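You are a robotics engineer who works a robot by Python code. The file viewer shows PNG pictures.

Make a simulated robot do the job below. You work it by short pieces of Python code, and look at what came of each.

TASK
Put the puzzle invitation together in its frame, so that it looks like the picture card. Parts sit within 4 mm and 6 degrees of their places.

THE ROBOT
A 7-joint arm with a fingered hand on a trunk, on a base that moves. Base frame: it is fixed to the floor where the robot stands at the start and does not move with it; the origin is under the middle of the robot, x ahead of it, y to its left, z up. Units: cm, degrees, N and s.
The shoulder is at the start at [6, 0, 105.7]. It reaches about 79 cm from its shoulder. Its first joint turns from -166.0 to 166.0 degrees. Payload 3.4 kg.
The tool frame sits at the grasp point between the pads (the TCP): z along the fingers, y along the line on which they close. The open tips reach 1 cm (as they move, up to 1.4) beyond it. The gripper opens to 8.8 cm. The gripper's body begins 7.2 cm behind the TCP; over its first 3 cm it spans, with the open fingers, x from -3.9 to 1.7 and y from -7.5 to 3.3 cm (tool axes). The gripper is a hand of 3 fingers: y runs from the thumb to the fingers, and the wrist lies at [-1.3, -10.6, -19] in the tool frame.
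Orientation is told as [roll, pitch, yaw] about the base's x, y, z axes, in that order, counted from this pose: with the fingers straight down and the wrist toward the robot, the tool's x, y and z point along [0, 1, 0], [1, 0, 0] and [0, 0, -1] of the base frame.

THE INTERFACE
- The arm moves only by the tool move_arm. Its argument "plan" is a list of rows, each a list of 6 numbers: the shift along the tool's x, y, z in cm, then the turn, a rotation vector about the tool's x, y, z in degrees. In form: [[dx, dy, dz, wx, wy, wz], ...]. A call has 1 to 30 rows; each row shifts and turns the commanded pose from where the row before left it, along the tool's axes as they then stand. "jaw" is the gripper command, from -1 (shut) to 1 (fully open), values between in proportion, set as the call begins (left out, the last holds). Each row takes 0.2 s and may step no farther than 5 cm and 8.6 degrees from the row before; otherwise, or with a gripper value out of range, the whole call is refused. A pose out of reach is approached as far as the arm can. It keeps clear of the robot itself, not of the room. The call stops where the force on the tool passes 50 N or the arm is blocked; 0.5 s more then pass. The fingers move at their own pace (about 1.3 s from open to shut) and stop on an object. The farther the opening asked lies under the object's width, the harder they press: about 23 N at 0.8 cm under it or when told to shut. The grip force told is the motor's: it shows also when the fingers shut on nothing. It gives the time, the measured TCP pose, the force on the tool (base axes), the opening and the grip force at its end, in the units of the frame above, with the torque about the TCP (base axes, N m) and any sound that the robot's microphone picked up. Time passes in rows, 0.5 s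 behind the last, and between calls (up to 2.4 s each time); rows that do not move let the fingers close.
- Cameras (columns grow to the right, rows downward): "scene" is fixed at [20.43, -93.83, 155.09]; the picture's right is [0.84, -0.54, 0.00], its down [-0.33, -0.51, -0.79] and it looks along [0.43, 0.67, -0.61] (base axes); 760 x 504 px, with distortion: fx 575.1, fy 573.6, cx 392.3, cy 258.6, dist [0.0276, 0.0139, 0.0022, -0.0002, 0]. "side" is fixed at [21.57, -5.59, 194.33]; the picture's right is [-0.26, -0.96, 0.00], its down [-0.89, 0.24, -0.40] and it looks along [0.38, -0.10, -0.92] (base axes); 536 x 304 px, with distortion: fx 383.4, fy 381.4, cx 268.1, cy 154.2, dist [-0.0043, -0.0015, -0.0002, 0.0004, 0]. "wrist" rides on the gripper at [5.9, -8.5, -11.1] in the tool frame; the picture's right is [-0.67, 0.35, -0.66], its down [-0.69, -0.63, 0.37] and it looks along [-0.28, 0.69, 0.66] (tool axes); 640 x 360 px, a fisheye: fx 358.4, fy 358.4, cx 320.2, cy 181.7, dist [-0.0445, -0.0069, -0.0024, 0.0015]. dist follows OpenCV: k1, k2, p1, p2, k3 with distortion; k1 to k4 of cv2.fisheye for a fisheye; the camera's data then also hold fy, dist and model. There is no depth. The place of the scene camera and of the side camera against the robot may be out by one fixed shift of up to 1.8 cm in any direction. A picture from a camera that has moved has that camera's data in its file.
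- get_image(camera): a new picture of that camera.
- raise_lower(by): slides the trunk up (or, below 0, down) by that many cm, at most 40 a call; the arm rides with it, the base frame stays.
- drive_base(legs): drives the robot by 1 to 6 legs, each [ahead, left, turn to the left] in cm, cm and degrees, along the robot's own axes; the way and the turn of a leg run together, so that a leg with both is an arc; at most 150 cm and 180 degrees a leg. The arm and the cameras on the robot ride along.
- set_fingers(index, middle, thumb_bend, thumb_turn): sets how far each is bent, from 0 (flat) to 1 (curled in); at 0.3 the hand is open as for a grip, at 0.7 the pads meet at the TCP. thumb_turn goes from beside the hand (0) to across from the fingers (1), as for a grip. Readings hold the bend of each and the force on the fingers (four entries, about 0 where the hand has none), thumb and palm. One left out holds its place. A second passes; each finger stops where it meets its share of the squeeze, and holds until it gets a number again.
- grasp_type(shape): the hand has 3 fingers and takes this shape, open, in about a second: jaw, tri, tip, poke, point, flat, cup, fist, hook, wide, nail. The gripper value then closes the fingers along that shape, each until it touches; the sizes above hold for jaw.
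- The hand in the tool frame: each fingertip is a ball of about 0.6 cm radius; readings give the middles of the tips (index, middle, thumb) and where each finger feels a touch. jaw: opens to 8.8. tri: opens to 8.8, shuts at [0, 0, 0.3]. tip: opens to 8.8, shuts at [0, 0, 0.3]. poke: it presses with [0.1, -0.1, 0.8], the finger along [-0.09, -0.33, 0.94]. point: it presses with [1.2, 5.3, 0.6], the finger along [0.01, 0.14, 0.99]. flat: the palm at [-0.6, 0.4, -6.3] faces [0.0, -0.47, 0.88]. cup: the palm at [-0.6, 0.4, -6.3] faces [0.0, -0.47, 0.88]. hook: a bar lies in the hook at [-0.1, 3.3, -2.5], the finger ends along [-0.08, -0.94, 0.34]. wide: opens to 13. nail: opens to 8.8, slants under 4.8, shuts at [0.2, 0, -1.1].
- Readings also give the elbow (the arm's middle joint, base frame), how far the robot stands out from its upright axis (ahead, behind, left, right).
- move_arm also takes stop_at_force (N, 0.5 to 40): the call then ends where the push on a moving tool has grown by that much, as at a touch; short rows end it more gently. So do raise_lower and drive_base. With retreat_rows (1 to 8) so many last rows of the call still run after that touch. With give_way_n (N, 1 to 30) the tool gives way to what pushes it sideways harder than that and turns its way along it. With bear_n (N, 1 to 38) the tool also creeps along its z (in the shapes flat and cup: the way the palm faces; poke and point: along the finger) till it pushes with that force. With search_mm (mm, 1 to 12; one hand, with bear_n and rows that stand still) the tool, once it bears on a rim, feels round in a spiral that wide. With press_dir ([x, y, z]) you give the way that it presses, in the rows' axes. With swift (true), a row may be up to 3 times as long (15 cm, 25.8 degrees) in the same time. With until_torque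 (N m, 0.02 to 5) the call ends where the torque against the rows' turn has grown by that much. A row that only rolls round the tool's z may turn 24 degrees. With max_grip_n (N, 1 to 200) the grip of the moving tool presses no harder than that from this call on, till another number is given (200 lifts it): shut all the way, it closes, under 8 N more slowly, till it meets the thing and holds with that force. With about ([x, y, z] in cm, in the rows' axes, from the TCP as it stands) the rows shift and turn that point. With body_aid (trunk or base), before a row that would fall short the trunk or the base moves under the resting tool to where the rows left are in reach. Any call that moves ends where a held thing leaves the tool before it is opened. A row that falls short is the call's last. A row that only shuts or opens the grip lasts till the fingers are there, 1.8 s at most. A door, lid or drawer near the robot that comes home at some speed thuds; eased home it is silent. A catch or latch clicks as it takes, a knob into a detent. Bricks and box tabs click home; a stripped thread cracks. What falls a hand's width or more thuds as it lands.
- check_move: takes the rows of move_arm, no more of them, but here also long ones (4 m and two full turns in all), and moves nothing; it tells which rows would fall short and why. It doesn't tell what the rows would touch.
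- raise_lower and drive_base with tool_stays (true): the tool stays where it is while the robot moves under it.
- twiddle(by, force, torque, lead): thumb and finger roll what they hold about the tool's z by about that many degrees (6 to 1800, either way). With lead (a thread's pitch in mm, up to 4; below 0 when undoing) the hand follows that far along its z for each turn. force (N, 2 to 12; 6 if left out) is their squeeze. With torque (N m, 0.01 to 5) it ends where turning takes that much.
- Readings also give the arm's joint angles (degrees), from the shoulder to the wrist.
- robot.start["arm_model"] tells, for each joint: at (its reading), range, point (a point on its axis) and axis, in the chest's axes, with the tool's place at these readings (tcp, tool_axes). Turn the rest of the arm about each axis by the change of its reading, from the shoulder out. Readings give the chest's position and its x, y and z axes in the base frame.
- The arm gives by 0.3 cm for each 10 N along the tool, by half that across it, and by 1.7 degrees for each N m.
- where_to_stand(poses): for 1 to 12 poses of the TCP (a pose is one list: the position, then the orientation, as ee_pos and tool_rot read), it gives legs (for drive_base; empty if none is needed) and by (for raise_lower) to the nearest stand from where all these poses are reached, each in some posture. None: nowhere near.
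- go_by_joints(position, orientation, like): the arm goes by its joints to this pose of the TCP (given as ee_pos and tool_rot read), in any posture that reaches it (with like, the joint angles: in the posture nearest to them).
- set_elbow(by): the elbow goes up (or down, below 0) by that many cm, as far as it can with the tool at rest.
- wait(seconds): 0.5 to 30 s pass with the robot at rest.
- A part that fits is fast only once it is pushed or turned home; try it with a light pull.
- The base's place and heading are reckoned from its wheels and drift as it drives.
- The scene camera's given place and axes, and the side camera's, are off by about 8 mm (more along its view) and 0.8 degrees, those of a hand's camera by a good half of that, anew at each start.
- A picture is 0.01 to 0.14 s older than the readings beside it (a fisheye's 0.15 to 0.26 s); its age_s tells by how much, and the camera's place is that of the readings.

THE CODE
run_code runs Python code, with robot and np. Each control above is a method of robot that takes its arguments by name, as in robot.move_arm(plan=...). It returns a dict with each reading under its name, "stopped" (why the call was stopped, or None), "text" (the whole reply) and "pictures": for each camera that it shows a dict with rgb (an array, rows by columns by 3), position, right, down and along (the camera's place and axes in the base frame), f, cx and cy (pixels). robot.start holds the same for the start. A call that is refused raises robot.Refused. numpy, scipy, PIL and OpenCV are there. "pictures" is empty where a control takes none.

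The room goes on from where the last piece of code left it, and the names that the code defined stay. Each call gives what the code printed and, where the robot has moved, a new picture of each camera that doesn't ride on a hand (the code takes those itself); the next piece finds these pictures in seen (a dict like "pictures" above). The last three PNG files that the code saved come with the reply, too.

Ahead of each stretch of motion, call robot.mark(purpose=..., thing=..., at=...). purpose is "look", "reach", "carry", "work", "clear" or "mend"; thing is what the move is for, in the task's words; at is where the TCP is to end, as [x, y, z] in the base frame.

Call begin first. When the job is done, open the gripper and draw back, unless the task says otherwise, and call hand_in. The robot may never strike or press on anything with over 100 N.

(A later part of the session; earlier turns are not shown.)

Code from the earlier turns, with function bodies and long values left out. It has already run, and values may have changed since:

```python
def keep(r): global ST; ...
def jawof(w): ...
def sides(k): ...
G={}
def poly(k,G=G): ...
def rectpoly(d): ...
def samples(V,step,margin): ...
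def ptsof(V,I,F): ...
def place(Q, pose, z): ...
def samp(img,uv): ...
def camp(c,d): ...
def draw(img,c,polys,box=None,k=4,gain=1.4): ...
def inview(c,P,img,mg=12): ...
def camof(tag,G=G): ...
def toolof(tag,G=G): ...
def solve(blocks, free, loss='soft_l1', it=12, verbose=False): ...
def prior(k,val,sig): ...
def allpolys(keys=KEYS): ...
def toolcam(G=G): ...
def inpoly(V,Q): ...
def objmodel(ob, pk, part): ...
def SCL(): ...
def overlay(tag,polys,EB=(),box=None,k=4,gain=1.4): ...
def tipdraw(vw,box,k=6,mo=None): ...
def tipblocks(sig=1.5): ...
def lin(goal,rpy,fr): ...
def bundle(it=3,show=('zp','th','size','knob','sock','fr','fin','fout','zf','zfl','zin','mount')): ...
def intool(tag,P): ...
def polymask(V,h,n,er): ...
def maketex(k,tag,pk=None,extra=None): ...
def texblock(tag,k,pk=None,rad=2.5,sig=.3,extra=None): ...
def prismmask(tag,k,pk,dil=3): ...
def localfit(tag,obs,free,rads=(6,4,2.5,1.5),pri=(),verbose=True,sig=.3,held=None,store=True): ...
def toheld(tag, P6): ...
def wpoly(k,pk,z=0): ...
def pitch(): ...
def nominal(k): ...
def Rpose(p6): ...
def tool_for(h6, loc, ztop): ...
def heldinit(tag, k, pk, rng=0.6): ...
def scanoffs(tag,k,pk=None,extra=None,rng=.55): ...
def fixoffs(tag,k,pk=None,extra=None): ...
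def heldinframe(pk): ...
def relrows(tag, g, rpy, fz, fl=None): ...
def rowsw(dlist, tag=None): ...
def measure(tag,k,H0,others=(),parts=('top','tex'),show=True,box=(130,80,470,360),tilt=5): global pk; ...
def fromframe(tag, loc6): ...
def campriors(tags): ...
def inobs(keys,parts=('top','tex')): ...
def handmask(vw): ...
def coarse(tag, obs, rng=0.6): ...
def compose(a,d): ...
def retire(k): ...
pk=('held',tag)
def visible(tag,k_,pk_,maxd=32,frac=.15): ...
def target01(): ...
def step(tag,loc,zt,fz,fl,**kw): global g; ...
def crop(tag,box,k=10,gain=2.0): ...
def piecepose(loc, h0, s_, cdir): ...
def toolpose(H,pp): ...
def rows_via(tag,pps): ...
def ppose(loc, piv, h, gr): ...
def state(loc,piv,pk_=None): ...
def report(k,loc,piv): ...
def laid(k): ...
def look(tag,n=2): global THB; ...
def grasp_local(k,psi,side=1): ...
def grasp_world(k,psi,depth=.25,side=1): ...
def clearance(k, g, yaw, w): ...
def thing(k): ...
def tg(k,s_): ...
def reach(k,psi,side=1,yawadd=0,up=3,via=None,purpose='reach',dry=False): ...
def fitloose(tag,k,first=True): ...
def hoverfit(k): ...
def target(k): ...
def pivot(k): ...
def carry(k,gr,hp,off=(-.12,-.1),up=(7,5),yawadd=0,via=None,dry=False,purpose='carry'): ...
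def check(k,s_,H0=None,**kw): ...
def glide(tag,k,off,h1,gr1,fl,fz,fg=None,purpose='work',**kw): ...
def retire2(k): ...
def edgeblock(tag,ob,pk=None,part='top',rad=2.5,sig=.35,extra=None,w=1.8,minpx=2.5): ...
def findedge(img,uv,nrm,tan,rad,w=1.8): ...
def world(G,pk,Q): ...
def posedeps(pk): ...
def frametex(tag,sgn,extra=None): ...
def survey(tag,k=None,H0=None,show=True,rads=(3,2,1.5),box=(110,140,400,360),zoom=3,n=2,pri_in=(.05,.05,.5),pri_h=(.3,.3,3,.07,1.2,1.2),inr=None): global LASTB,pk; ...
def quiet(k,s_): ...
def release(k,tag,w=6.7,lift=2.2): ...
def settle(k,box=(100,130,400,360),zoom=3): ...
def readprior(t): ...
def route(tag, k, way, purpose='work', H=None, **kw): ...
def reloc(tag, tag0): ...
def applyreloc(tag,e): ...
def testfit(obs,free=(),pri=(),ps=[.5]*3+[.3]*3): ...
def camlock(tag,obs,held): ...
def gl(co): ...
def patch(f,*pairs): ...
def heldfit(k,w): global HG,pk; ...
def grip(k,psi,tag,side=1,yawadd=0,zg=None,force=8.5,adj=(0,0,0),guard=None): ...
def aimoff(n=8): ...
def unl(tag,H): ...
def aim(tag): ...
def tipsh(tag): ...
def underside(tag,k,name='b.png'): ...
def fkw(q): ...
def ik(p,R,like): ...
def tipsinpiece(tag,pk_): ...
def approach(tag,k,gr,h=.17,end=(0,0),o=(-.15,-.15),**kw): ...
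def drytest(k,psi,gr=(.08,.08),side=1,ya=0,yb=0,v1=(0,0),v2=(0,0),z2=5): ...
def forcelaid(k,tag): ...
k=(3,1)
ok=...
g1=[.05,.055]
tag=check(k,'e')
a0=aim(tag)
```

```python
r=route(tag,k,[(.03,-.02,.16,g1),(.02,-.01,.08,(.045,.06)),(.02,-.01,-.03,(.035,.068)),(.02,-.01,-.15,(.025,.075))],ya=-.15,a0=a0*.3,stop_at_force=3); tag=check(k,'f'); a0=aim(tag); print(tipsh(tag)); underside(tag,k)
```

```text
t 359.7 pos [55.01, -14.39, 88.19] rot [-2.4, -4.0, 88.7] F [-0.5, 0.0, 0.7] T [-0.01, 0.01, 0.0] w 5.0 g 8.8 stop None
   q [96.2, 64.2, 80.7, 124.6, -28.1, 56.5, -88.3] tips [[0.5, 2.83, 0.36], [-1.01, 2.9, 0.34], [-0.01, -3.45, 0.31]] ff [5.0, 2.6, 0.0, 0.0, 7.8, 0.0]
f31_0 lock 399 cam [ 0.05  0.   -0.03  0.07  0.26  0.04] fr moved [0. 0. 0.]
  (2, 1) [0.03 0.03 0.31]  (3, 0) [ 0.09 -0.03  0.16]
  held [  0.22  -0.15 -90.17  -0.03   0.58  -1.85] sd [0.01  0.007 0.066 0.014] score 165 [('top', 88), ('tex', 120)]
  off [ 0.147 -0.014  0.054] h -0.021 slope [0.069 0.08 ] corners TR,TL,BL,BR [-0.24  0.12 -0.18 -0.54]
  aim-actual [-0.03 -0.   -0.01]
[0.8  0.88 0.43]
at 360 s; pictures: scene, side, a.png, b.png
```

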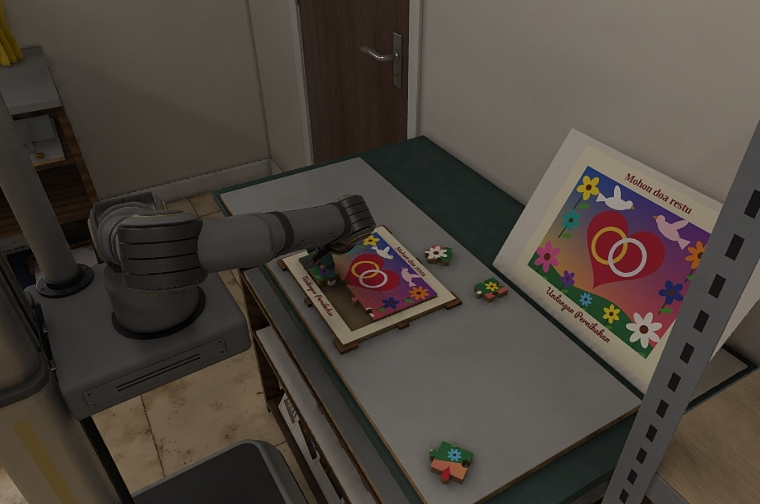

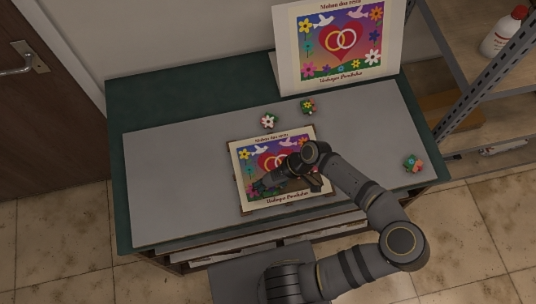

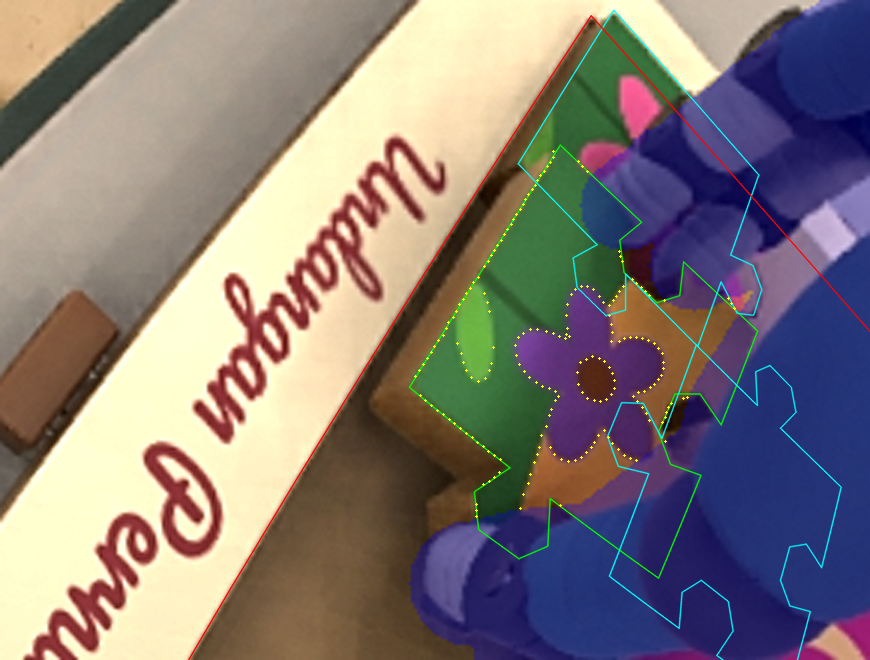

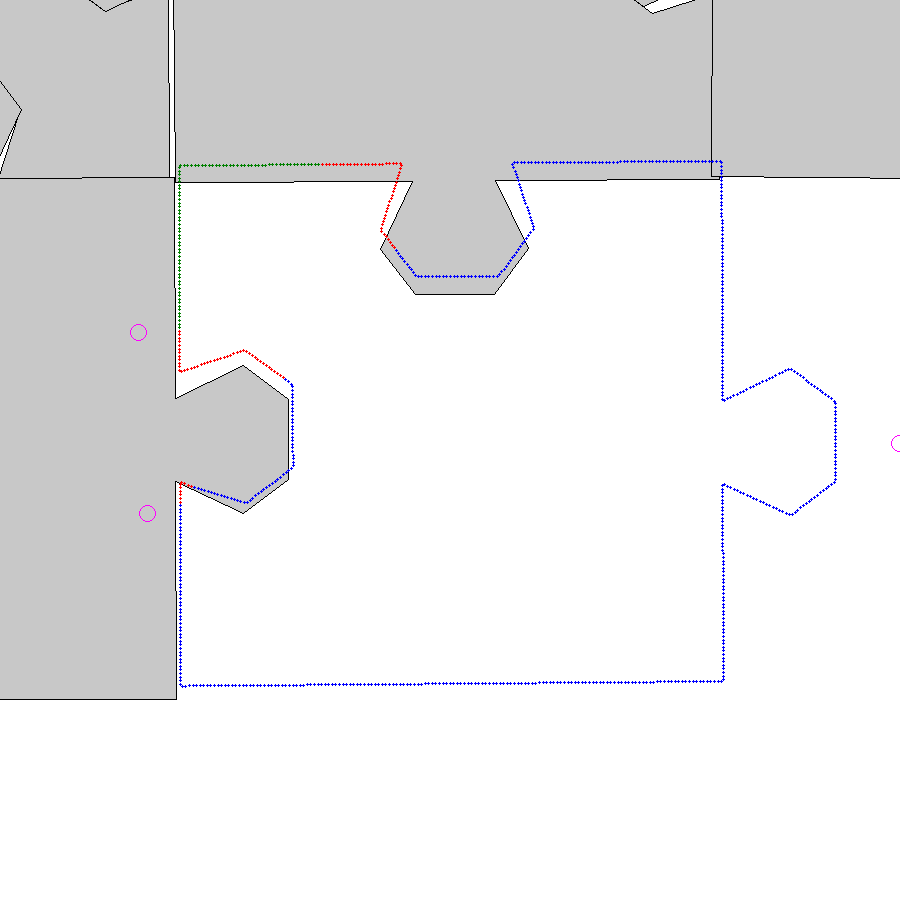

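```python
HU=G['held','e31_0'].copy(); unl(tag,HU)
r=route(tag,k,[(.04,-.01,-.12,(.02,.075)),(.02,-.01,-.15,(.015,.075))],H=HU,stop_at_force=3); tag=check(k,'f'); print(tipsh(tag)); underside(tag,k)
```

```text
unloaded [0.059 0.019 0.019] -0.084 [0.024 0.07 ]
t 360.9 pos [54.91, -14.33, 88.11] rot [-1.9, -4.4, 88.7] F [-0.1, 0.1, 0.7] T [-0.05, -0.01, 0.0] w 5.03 g 8.4 stop None
   q [96.3, 64.5, 80.4, 124.2, -27.9, 57.0, -88.5] tips [[0.5, 2.83, 0.36], [-1.01, 2.9, 0.34], [-0.02, -3.36, 0.29]] ff [5.2, 2.6, 0.0, 0.0, 7.7, 0.1]
f31_1 lock 390 cam [ 0.08 -0.04 -0.04  0.08  0.18  0.01] fr moved [0. 0. 0.]
  (2, 1) [0.03 0.03 0.31]  (3, 0) [ 0.09 -0.05  0.29]
  held [  0.24  -0.18 -89.36  -0.03   0.81  -3.65] sd [0.01  0.007 0.068 0.014] score 161 [('top', 83), ('tex', 118)]
  off [ 0.101 -0.057  0.645] h -0.043 slope [0.095 0.092] corners TR,TL,BL,BR [-0.27  0.15 -0.26 -0.68]
[0.76 0.83 0.37]
at 361 s; pictures: scene, side, a.png, b.png
```

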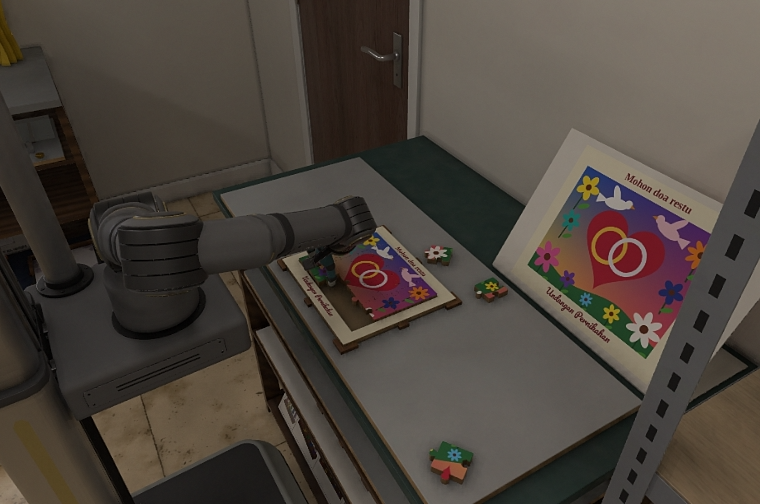

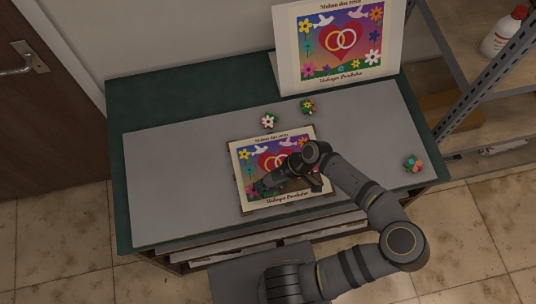

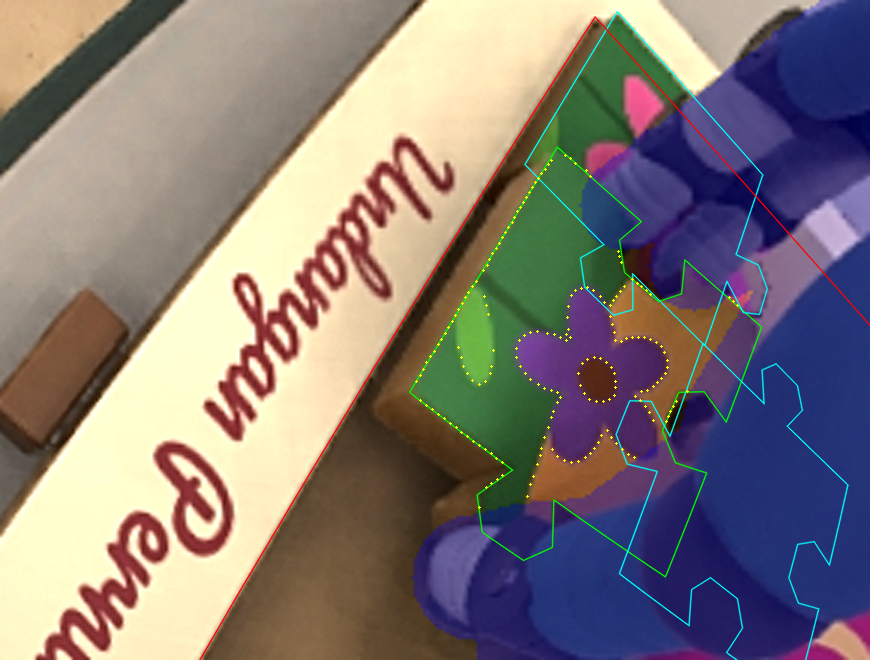

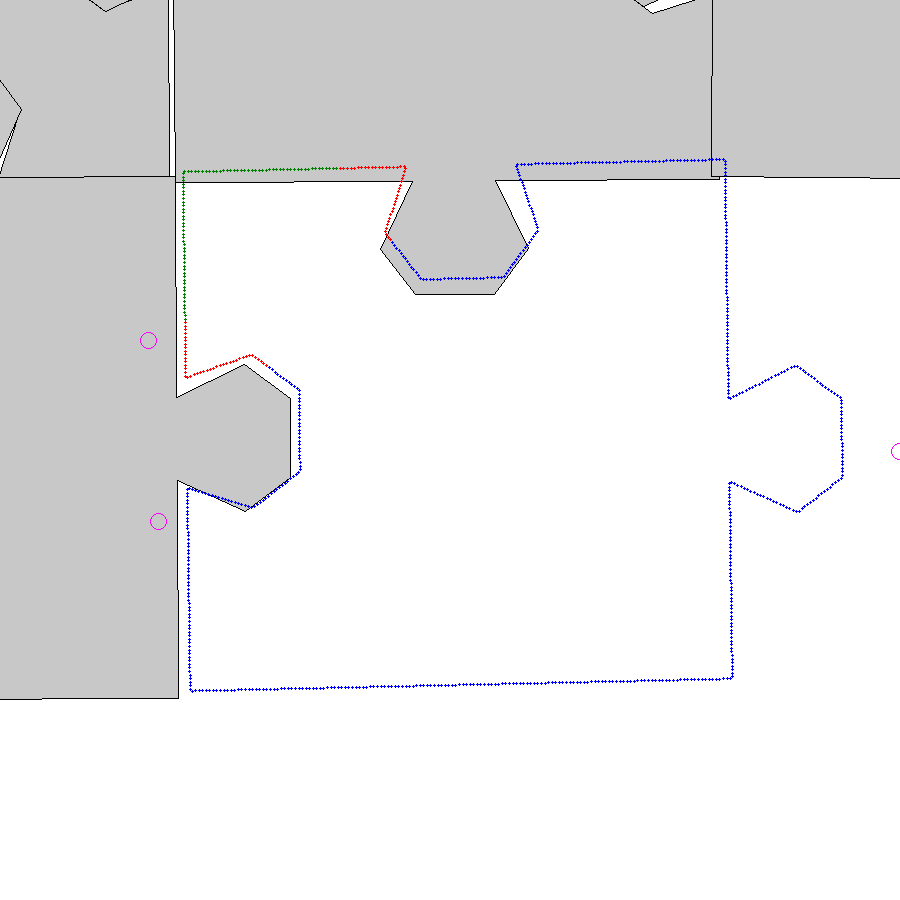

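```python
s_=unl(tag,HU); x_,y_=s_[0][:2]
r=route(tag,k,[(x_+.02,y_+.05,s_[1]+.07,(.03,.075)),(x_+.03,y_+.11,s_[1]+.07,(.03,.075)),(x_+.03,y_+.11,s_[1],(.025,.075))],H=HU,stop_at_force=3.5); tag=check(k,'f',pri_h=(.3,.3,3,.07,2,3)); unl(tag,HU); print(tipsh(tag)); underside(tag,k)
```

```text
unloaded [-0.023 -0.054 -0.023] -0.135 [0.018 0.078]
t 362.3 pos [55.03, -14.42, 87.88] rot [-1.9, -4.4, 88.7] F [-0.1, -0.2, 0.9] T [0.02, 0.02, -0.04] w 5.03 g 8.5 stop None
   q [96.0, 64.6, 80.1, 124.2, -28.0, 56.7, -88.5] tips [[0.5, 2.83, 0.36], [-1.01, 2.9, 0.34], [-0.02, -3.36, 0.29]] ff [5.3, 2.6, 0.0, 0.0, 7.8, 0.0]
f31_2 lock 410 cam [ 0.08  0.08 -0.    0.07  0.21 -0.03] fr moved [0. 0. 0.]
  (3, 0) [ 0.09 -0.05  0.39]
  held [  0.23  -0.18 -89.59  -0.04   0.56  -1.49] sd [0.01  0.007 0.067 0.014] score 160 [('top', 85), ('tex', 118)]
  off [0.108 0.033 0.568] h -0.217 slope [0.057 0.087] corners TR,TL,BL,BR [-0.48 -0.09 -0.34 -0.73]
  unloaded [ 0.017  0.051 -0.061] -0.269 [0.018 0.078]
[0.63 0.7  0.24]
at 362 s; pictures: scene, side, a.png, b.png
```

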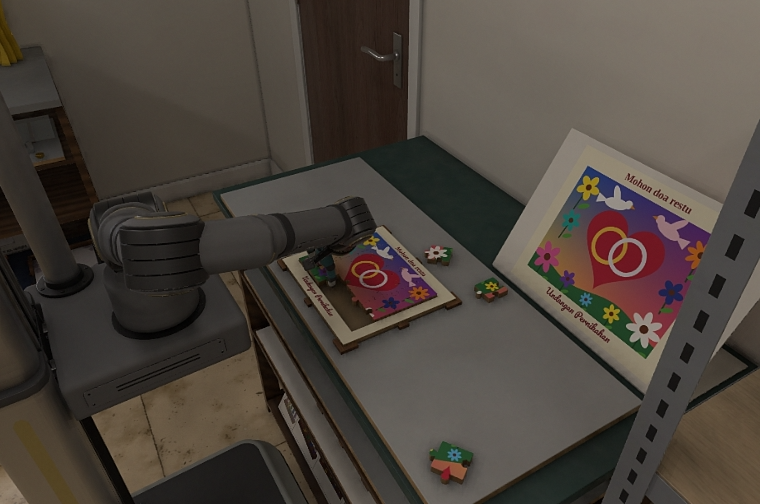

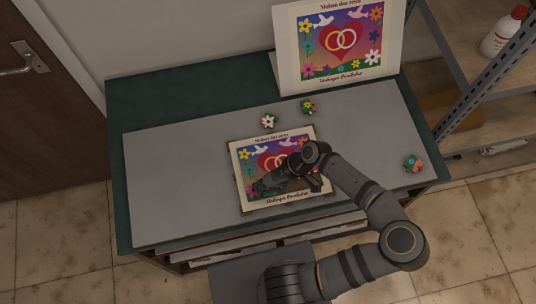

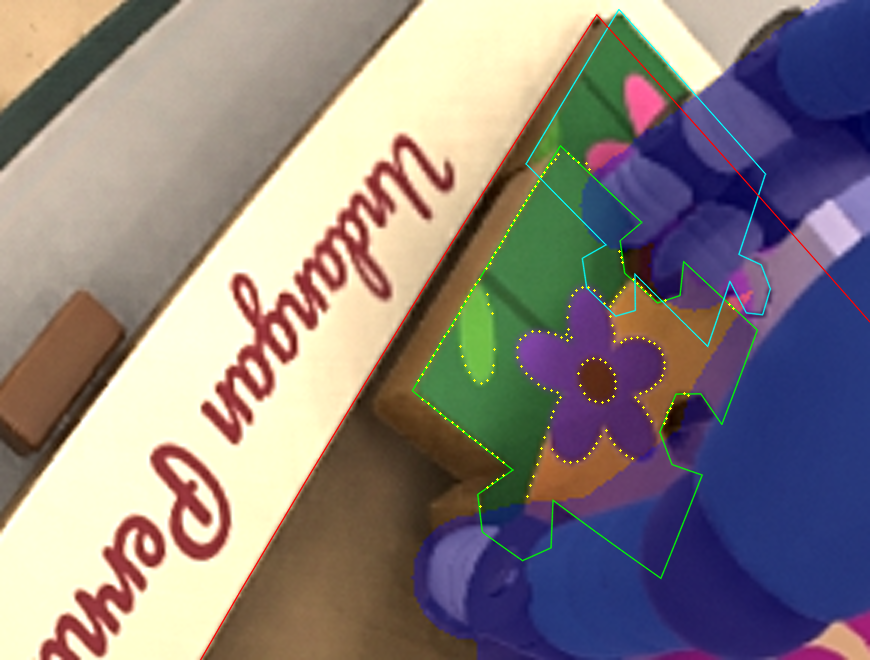

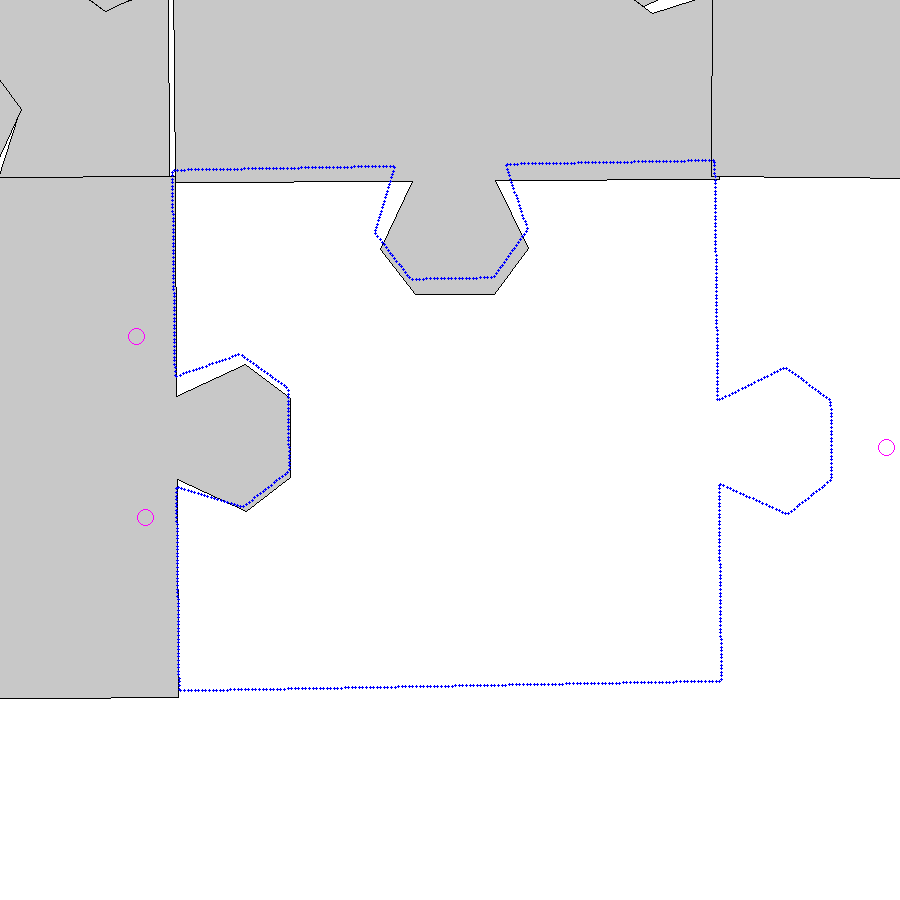

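```python
tag=release(k,tag,w=6.5)
print(sides((3,2)))
for v1,v2 in[((0,0),(0,0)),((6,0),(6,0)),((10,0),(10,0))]: drytest((3,2),90,v1=v1,v2=v2)
drytest((3,2),180,yb=-360,v1=(6,0),v2=(6,0))
print(G[3,2],grasp_world((3,2),90),grasp_world((3,2),180))
```

```text
t 365.1 pos [54.97, -14.17, 90.06] rot [-0.2, 0.3, 88.6] F [0.1, -0.1, -0.3] T [0.01, -0.04, -0.01] w 6.45 g 0.0 stop None
   q [95.1, 59.1, 84.2, 124.4, -26.7, 58.5, -83.9] tips [[0.43, 3.8, 0.22], [-0.99, 3.75, 0.29], [-0.04, -3.92, 0.32]] ff [0.1, 0.1, 0.1, 0.0, 0.0, 0.0]
r31_0 lock 406 cam [ 0.1  -0.02  0.04 -0.03  0.1  -0.01] fr moved [0. 0. 0.]
  (2, 0) [ 0.13 -0.    0.2 ]*  (2, 1) [0.03 0.03 0.31]  (3, 0) [ 0.09 -0.03  0.28]
  held [  0.08  -0.16 -90.32  -2.92  -0.24   0.26] sd [0.011 0.008 0.08  0.02 ] score 173 [('top', 78), ('tex', 124)]
  top corners over laid level [0.05 0.01 0.02 0.06] off nominal [ 0.13 -0.05  0.21]
  LAID
r31_0 lock 623 cam [ 0.1  -0.02  0.03  0.01  0.08 -0.01] fr moved [0. 0. 0.]
  (2, 0) [0.13 0.   0.17]  (2, 1) [0.03 0.03 0.31]  (3, 0) [ 0.09 -0.03  0.3 ]  (3, 1) [ 0.14 -0.02  0.35]
[('T', (1, 0), (0, 1), 1, ('h', 2, 2)), ('L', (0, 1), (-1, 0), -1, ('v', 3, 1)), ('B', (-1, 0), (0, -1), 0, ('h', 3, 2)), ('R', (0, -1), (1, 0), 1, ('v', 3, 2))]
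(3, 2) 90 (0, 0) (0, 0) yaws 89 -55 91 room [27.74 28.61 21.46] every row is in reach
(3, 2) 90 (6, 0) (6, 0) yaws 89 -55 91 room [27.74 28.61 21.46] every row is in reach
(3, 2) 90 (10, 0) (10, 0) yaws 89 -55 91 room [27.74 28.61 21.46] every row is in reach
(3, 2) 180 (6, 0) (6, 0) yaws 89 32 -182 room [22.67 23.88 27.51] every row is in reach
[  52.04045157  -58.52502688 -148.31826624] (array([ 51.9894984 , -58.23331639,  86.62210106]), np.float64(-55.321973374617144), np.float64(5.487631115513343)) (array([ 51.83136043, -58.70984761,  86.62210106]), np.float64(31.681733755995594), np.float64(5.296268704380584))
at 365 s; pictures: scene, side, a.png
```

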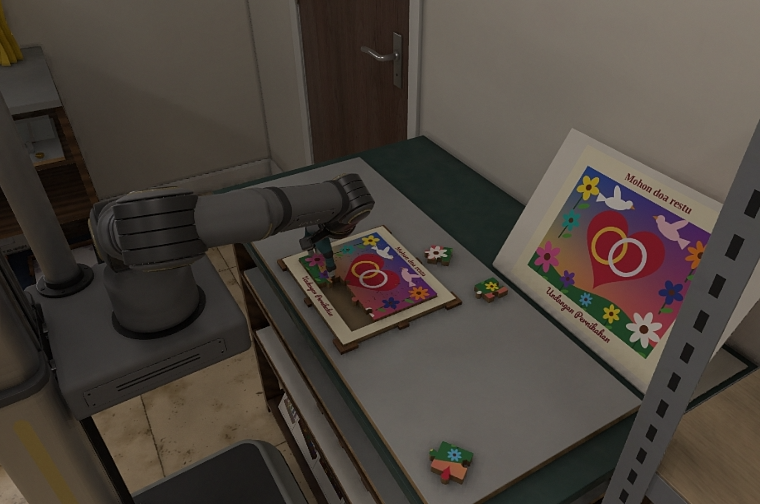

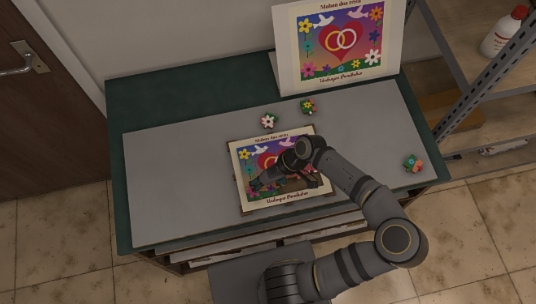

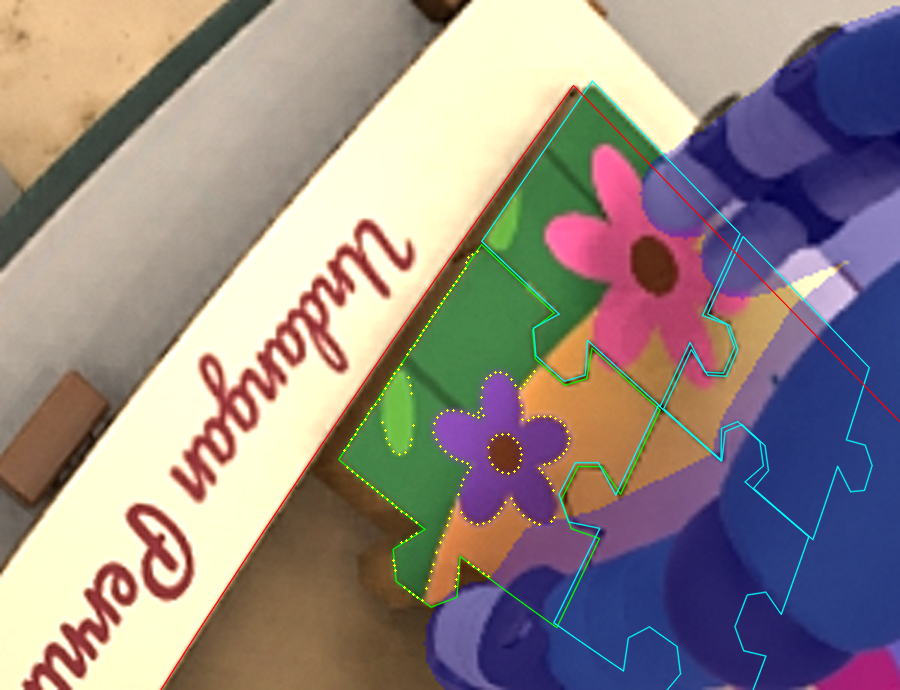

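```python
G['in',(2,1)]=nominal((2,1))+[.13,.03,.2]
k=(3,2)
ok=reach(k,90,up=3,via=(5,0)); print(ST['elbow'])
if ok: tag=hoverfit(k)
```

```text
to [ 51.99 -58.23  89.22] -55.3 rows 22 room [27.74 28.61 21.46]
t 369.6 pos [51.77, -58.43, 89.04] rot [0.2, 0.0, -55.3] F [-0.2, 0.0, 0.8] T [-0.02, -0.04, -0.01] w 6.8 g 0.0 stop None
   q [80.9, 36.9, 20.2, 94.5, -16.1, 14.3, 1.1] tips [[0.52, 4.08, 0.22], [-1.07, 4.04, 0.22], [0.05, -4.07, 0.38]] ff [0.0, 0.1, 0.0, 0.0, 0.0, 0.0]
[30.19, -28.49, 124.72]
coarse [3.19 0.05 0.05]
offsets {('v', 3, 1): (-0.18, -0.19, 3.54)}
rms 0.5309621128749743 n 170 it 1
cam [ 0.02  0.02  0.01 -0.15  0.2  -0.  ] piece [  52.    -58.56 -148.14] with [(3, 2)]
tex 131
at 370 s; pictures: scene, side, a.png
```

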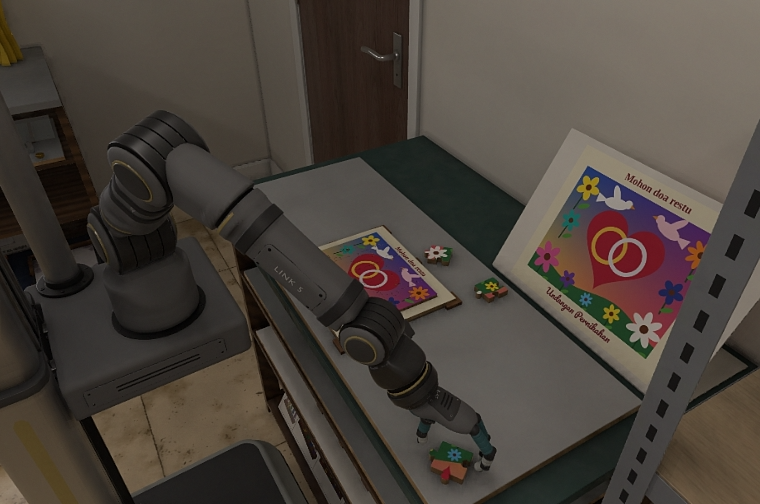

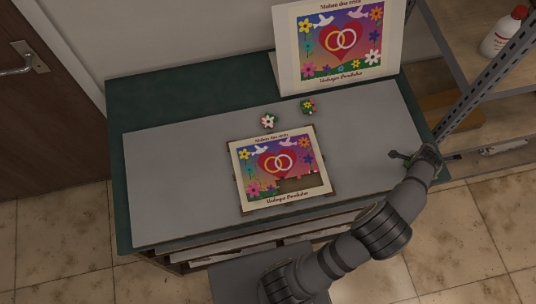

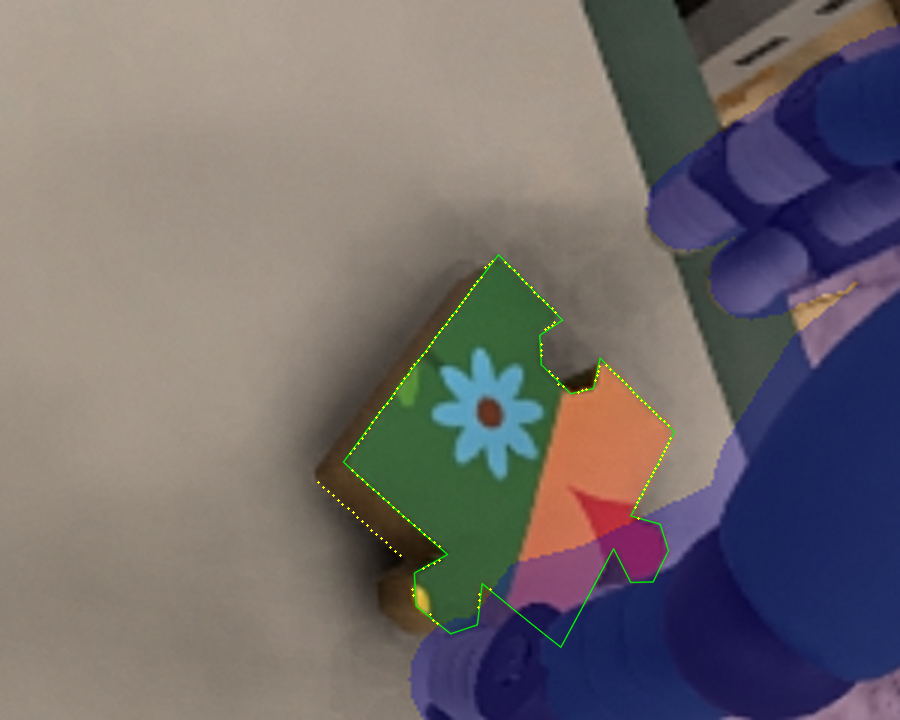

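```python
ok=grip(k,90,tag,zg=86.62); print(ok,tipsinpiece(pk[1],pk))
g1=[.04,.055]
if ok and HG[3]>-.07: 
    ok=carry(k,g1,.95,off=(-.15,-.2),up=(7,5),via=(5,0))
    if ok: tag=check(k,'c',H0=HG,box=(0,0,640,360),zoom=2); HU=G[pk].copy(); a0=aim(tag); print(target(k)-nominal(k),tipsh(tag),G['in',(2,2)]-nominal((2,2)))
```

```text
t 371.1 pos [52.02, -58.21, 87.07] rot [0.2, 0.0, -55.3] F [0.3, 0.1, 0.2] T [0.03, 0.0, 0.0] w 6.8 g 0.1 stop None
   q [78.8, 39.1, 17.9, 95.2, -16.7, 11.1, 2.0] tips [[0.52, 4.08, 0.22], [-1.07, 4.04, 0.22], [0.05, -4.07, 0.38]] ff [0.0, 0.1, 0.0, 0.1, 0.0, 0.0]
to go [-0.22   0.042  0.45 ]
t 372.6 pos [51.83, -58.27, 86.58] rot [0.2, -0.1, -55.3] F [0.0, 0.8, 0.6] T [-0.02, 0.0, 0.03] w 5.18 g 8.9 stop None
   q [78.9, 39.7, 17.8, 95.1, -16.7, 10.6, 1.9] tips [[0.54, 3.1, 0.35], [-0.93, 3.15, 0.28], [-0.01, -3.2, 0.34]] ff [5.7, 2.3, 0.0, 0.0, 7.7, 0.1]
held [  0.33  -0.15 -91.99   0.15  -0.15   0.18] depth [0.5  0.43 0.49] score 224
True [[-0.79  2.74 -0.5 ]
 [ 0.68  2.84 -0.42]
 [-0.02 -3.54 -0.5 ]]
to [ 54.73 -19.11  88.98] [-2.6 -3.2 90.2] rows 24 7.98
t 377.5 pos [54.47, -19.12, 89.23] rot [-2.7, -3.5, 90.0] F [0.7, 0.6, -1.2] T [-0.02, 0.0, 0.02] w 4.96 g 8.2 stop None
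   q [100.6, 67.0, 82.3, 119.1, -30.0, 65.9, -92.6] tips [[0.54, 3.1, 0.35], [-0.93, 3.15, 0.28], [0.1, -3.21, 0.22]] ff [5.2, 2.5, 0.1, 0.0, 7.5, 0.1]
c32_0 lock 489 cam [ 0.1  -0.04 -0.09  0.02  0.08  0.16] fr moved [0. 0. 0.]
  (3, 0) [ 0.09 -0.05  0.21]  (3, 1) [ 0.14 -0.02  0.35]
  held [  0.38  -0.1  -92.32   0.14  -0.81   0.38] sd [0.009 0.005 0.07  0.011] score 206 [('top', 75), ('tex', 119), ('bot', 61)]
  off [-0.338 -0.163 -0.344] h 1.007 slope [0.036 0.048] corners TR,TL,BL,BR [0.88 1.09 0.94 0.72]
  aim-actual [ 0.16 -0.07 -0.07]
[ 0.09985573  0.06548674 -0.00234702] [1.74 1.88 1.51] [ 0.04708183  0.13158971 -0.35541497]
at 378 s; pictures: scene, side, a.png
```

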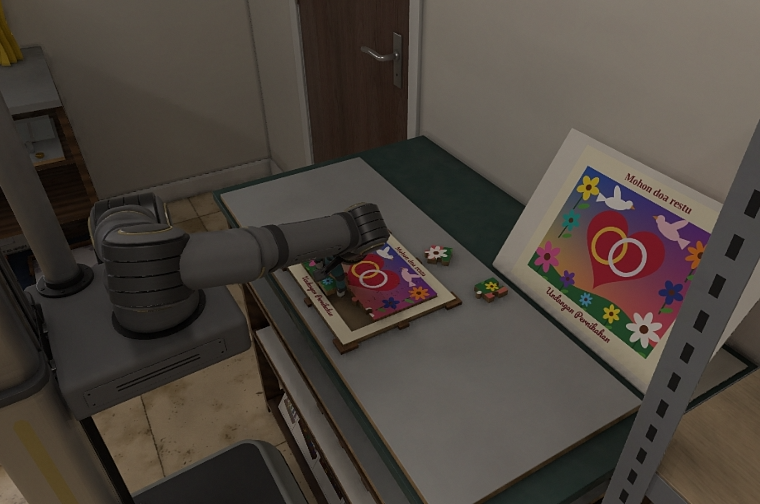

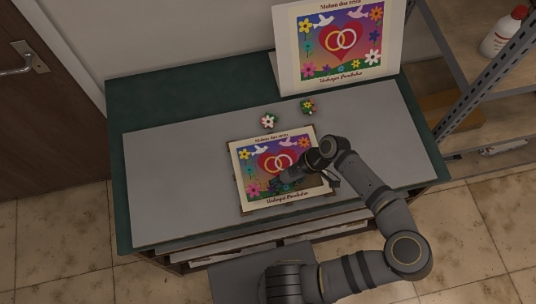

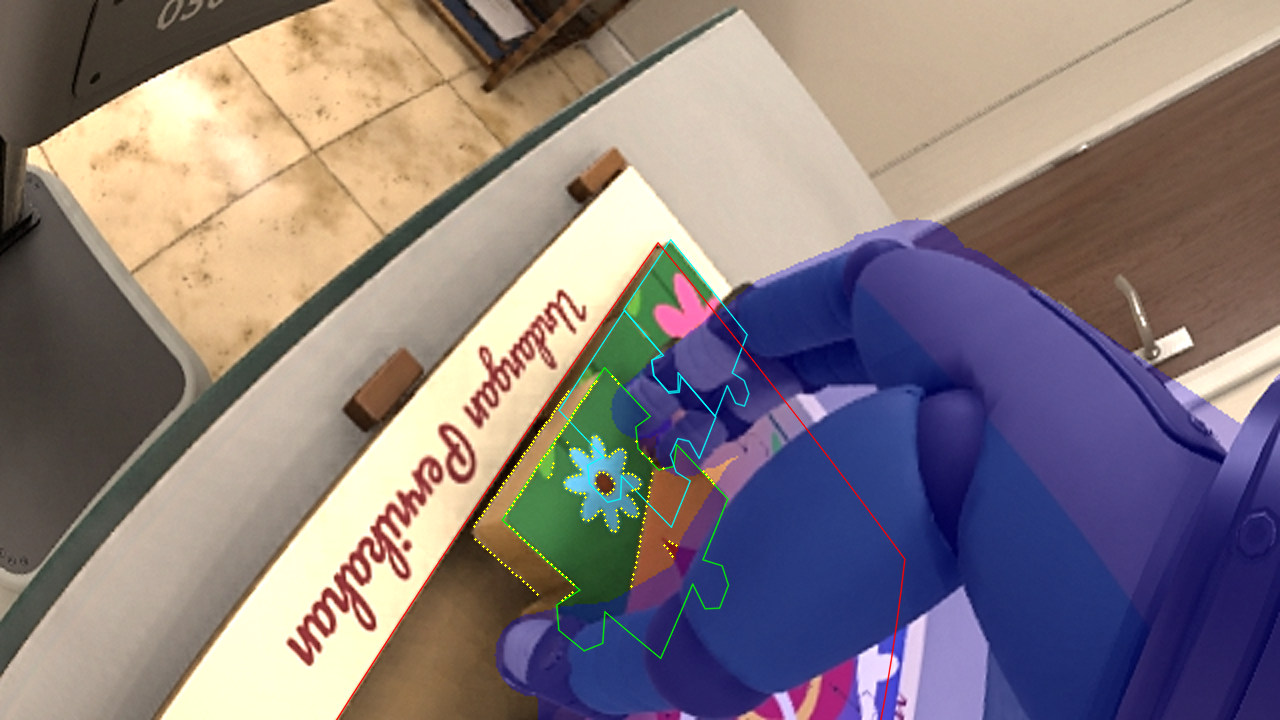

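```python
G['in',(2,2)][0]+=.05
g1=[.09,.05]; print(target(k)-nominal(k))
d_,h_,gr_=state(target(k),pivot(k))
r=route(tag,k,[(-.2,-.19,.7,(.07,.05)),(-.1,-.19,.35,g1),(-.04,-.17,.17,g1),(-.01,-.06,.15,g1),(0,.05,.15,g1)],a0=a0*.5); tag=check(k,'d'); a0=aim(tag); unl(tag,HU); print(tipsh(tag)); underside(tag,k)
```

```text
[ 0.12485573  0.06548674 -0.00234702]
t 379.2 pos [54.9, -18.99, 88.13] rot [-5.7, -3.5, 90.6] F [0.1, -0.2, -0.3] T [-0.02, 0.01, 0.02] w 4.96 g 9.3 stop None
   q [101.5, 68.3, 81.6, 120.5, -31.7, 62.9, -94.7] tips [[0.54, 3.1, 0.35], [-0.93, 3.15, 0.28], [0.1, -3.21, 0.22]] ff [5.1, 2.6, 0.0, 0.0, 7.6, 0.0]
d32_0 lock 546 cam [ 0.09  0.02 -0.03  0.09  0.09  0.01] fr moved [0. 0. 0.]
  (3, 0) [ 0.1  -0.07  0.17]  (3, 1) [ 0.15 -0.01  0.59]
  held [  0.43  -0.13 -92.36   0.08  -0.42   0.24] sd [0.011 0.007 0.075 0.014] score 166 [('top', 79), ('tex', 119)]
  off [ 0.081  0.05  -0.208] h 0.091 slope [0.091 0.059] corners TR,TL,BL,BR [ 0.01  0.28 -0.12 -0.38]
  aim-actual [ 0.02  0.04 -0.02]
  unloaded [ 0.043 -0.011 -0.165] 0.128 [0.088 0.052]
[0.8  1.01 0.58]
at 379 s; pictures: scene, side, a.png, b.png
```

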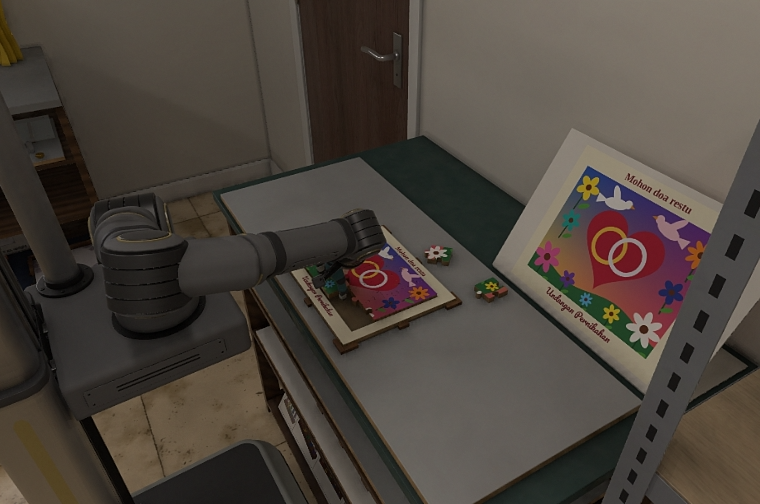

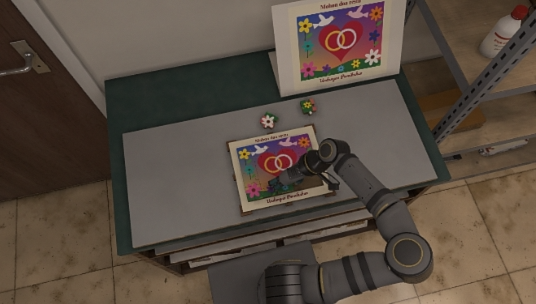

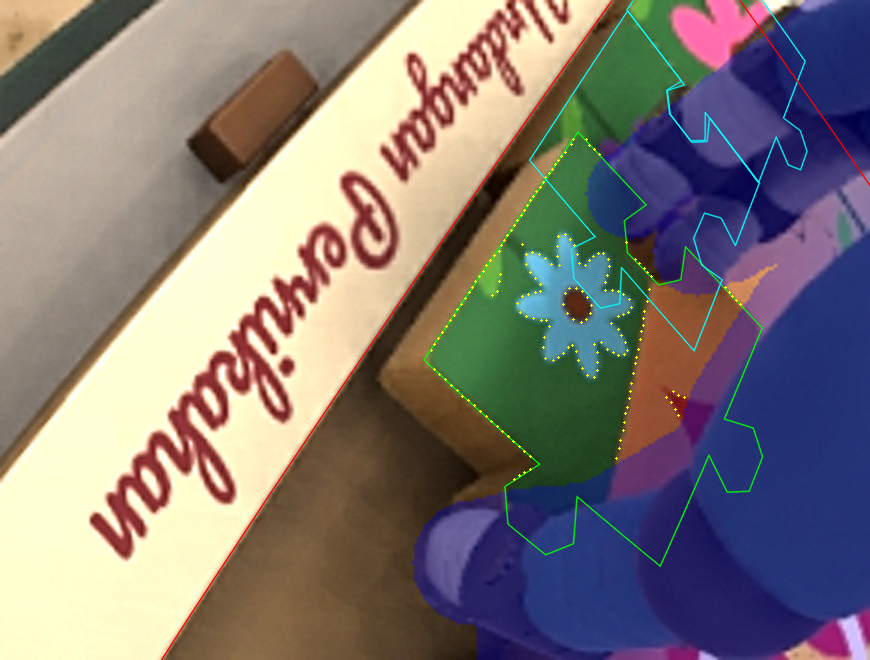

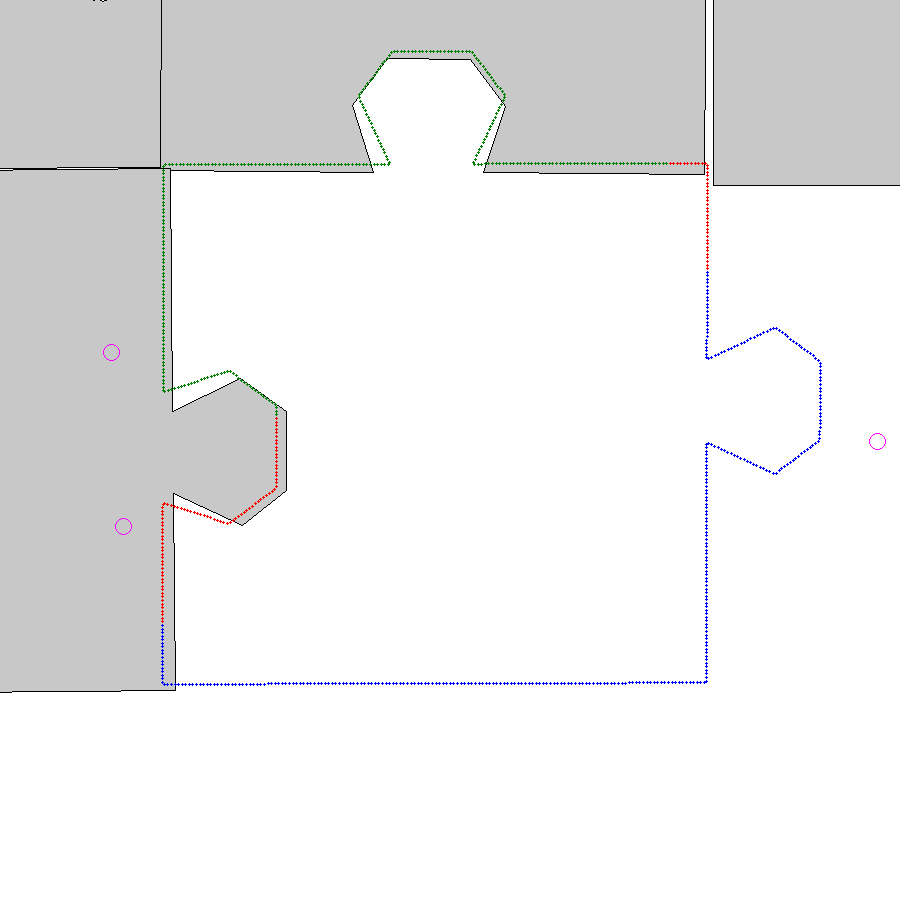

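```python
r=route(tag,k,[(.01,.01,.12,(.075,.06)),(.0,.01,.06,(.05,.07)),(.0,.01,-.01,(.025,.08)),(.0,.01,-.06,(.01,.085))],H=HU,stop_at_force=3); tag=check(k,'f',H0=HU,pri_h=(.3,.3,3,.01,2,3)); unl(tag,HU); print(tipsh(tag)); underside(tag,k)
```

```text
t 381.1 pos [55.04, -18.97, 87.94] rot [-1.4, -5.7, 90.3] F [-1.2, 0.5, 0.7] T [0.0, 0.05, -0.01] w 4.92 g 7.9 stop stopped in row 7: the force on the tool changed by as much as was asked; the commanded pose now lies on the row's line, as far along as the tool got
   q [97.9, 69.2, 79.5, 116.5, -29.7, 66.5, -93.6] tips [[0.54, 3.0, 0.33], [-0.95, 2.99, 0.27], [0.13, -3.23, 0.22]] ff [5.9, 3.0, 0.0, 0.0, 8.5, 0.0]
f32_0 lock 535 cam [0.   0.04 0.01 0.09 0.1  0.05] fr moved [0. 0. 0.]
  (3, 0) [ 0.1  -0.03 -0.15]*  (3, 1) [0.13 0.   0.26]
  held [  0.37  -0.14 -92.28   0.13  -0.03   0.24] sd [0.007 0.004 0.074 0.008] score 168 [('top', 77), ('tex', 119)]
  off [ 0.112  0.08  -0.08 ] h 0.041 slope [0.015 0.101] corners TR,TL,BL,BR [-0.35  0.11  0.05 -0.41]
  unloaded [ 0.077  0.069 -0.114] 0.018 [0.012 0.088]
[0.82 0.91 0.31]
at 381 s; pictures: scene, side, a.png, b.png
```

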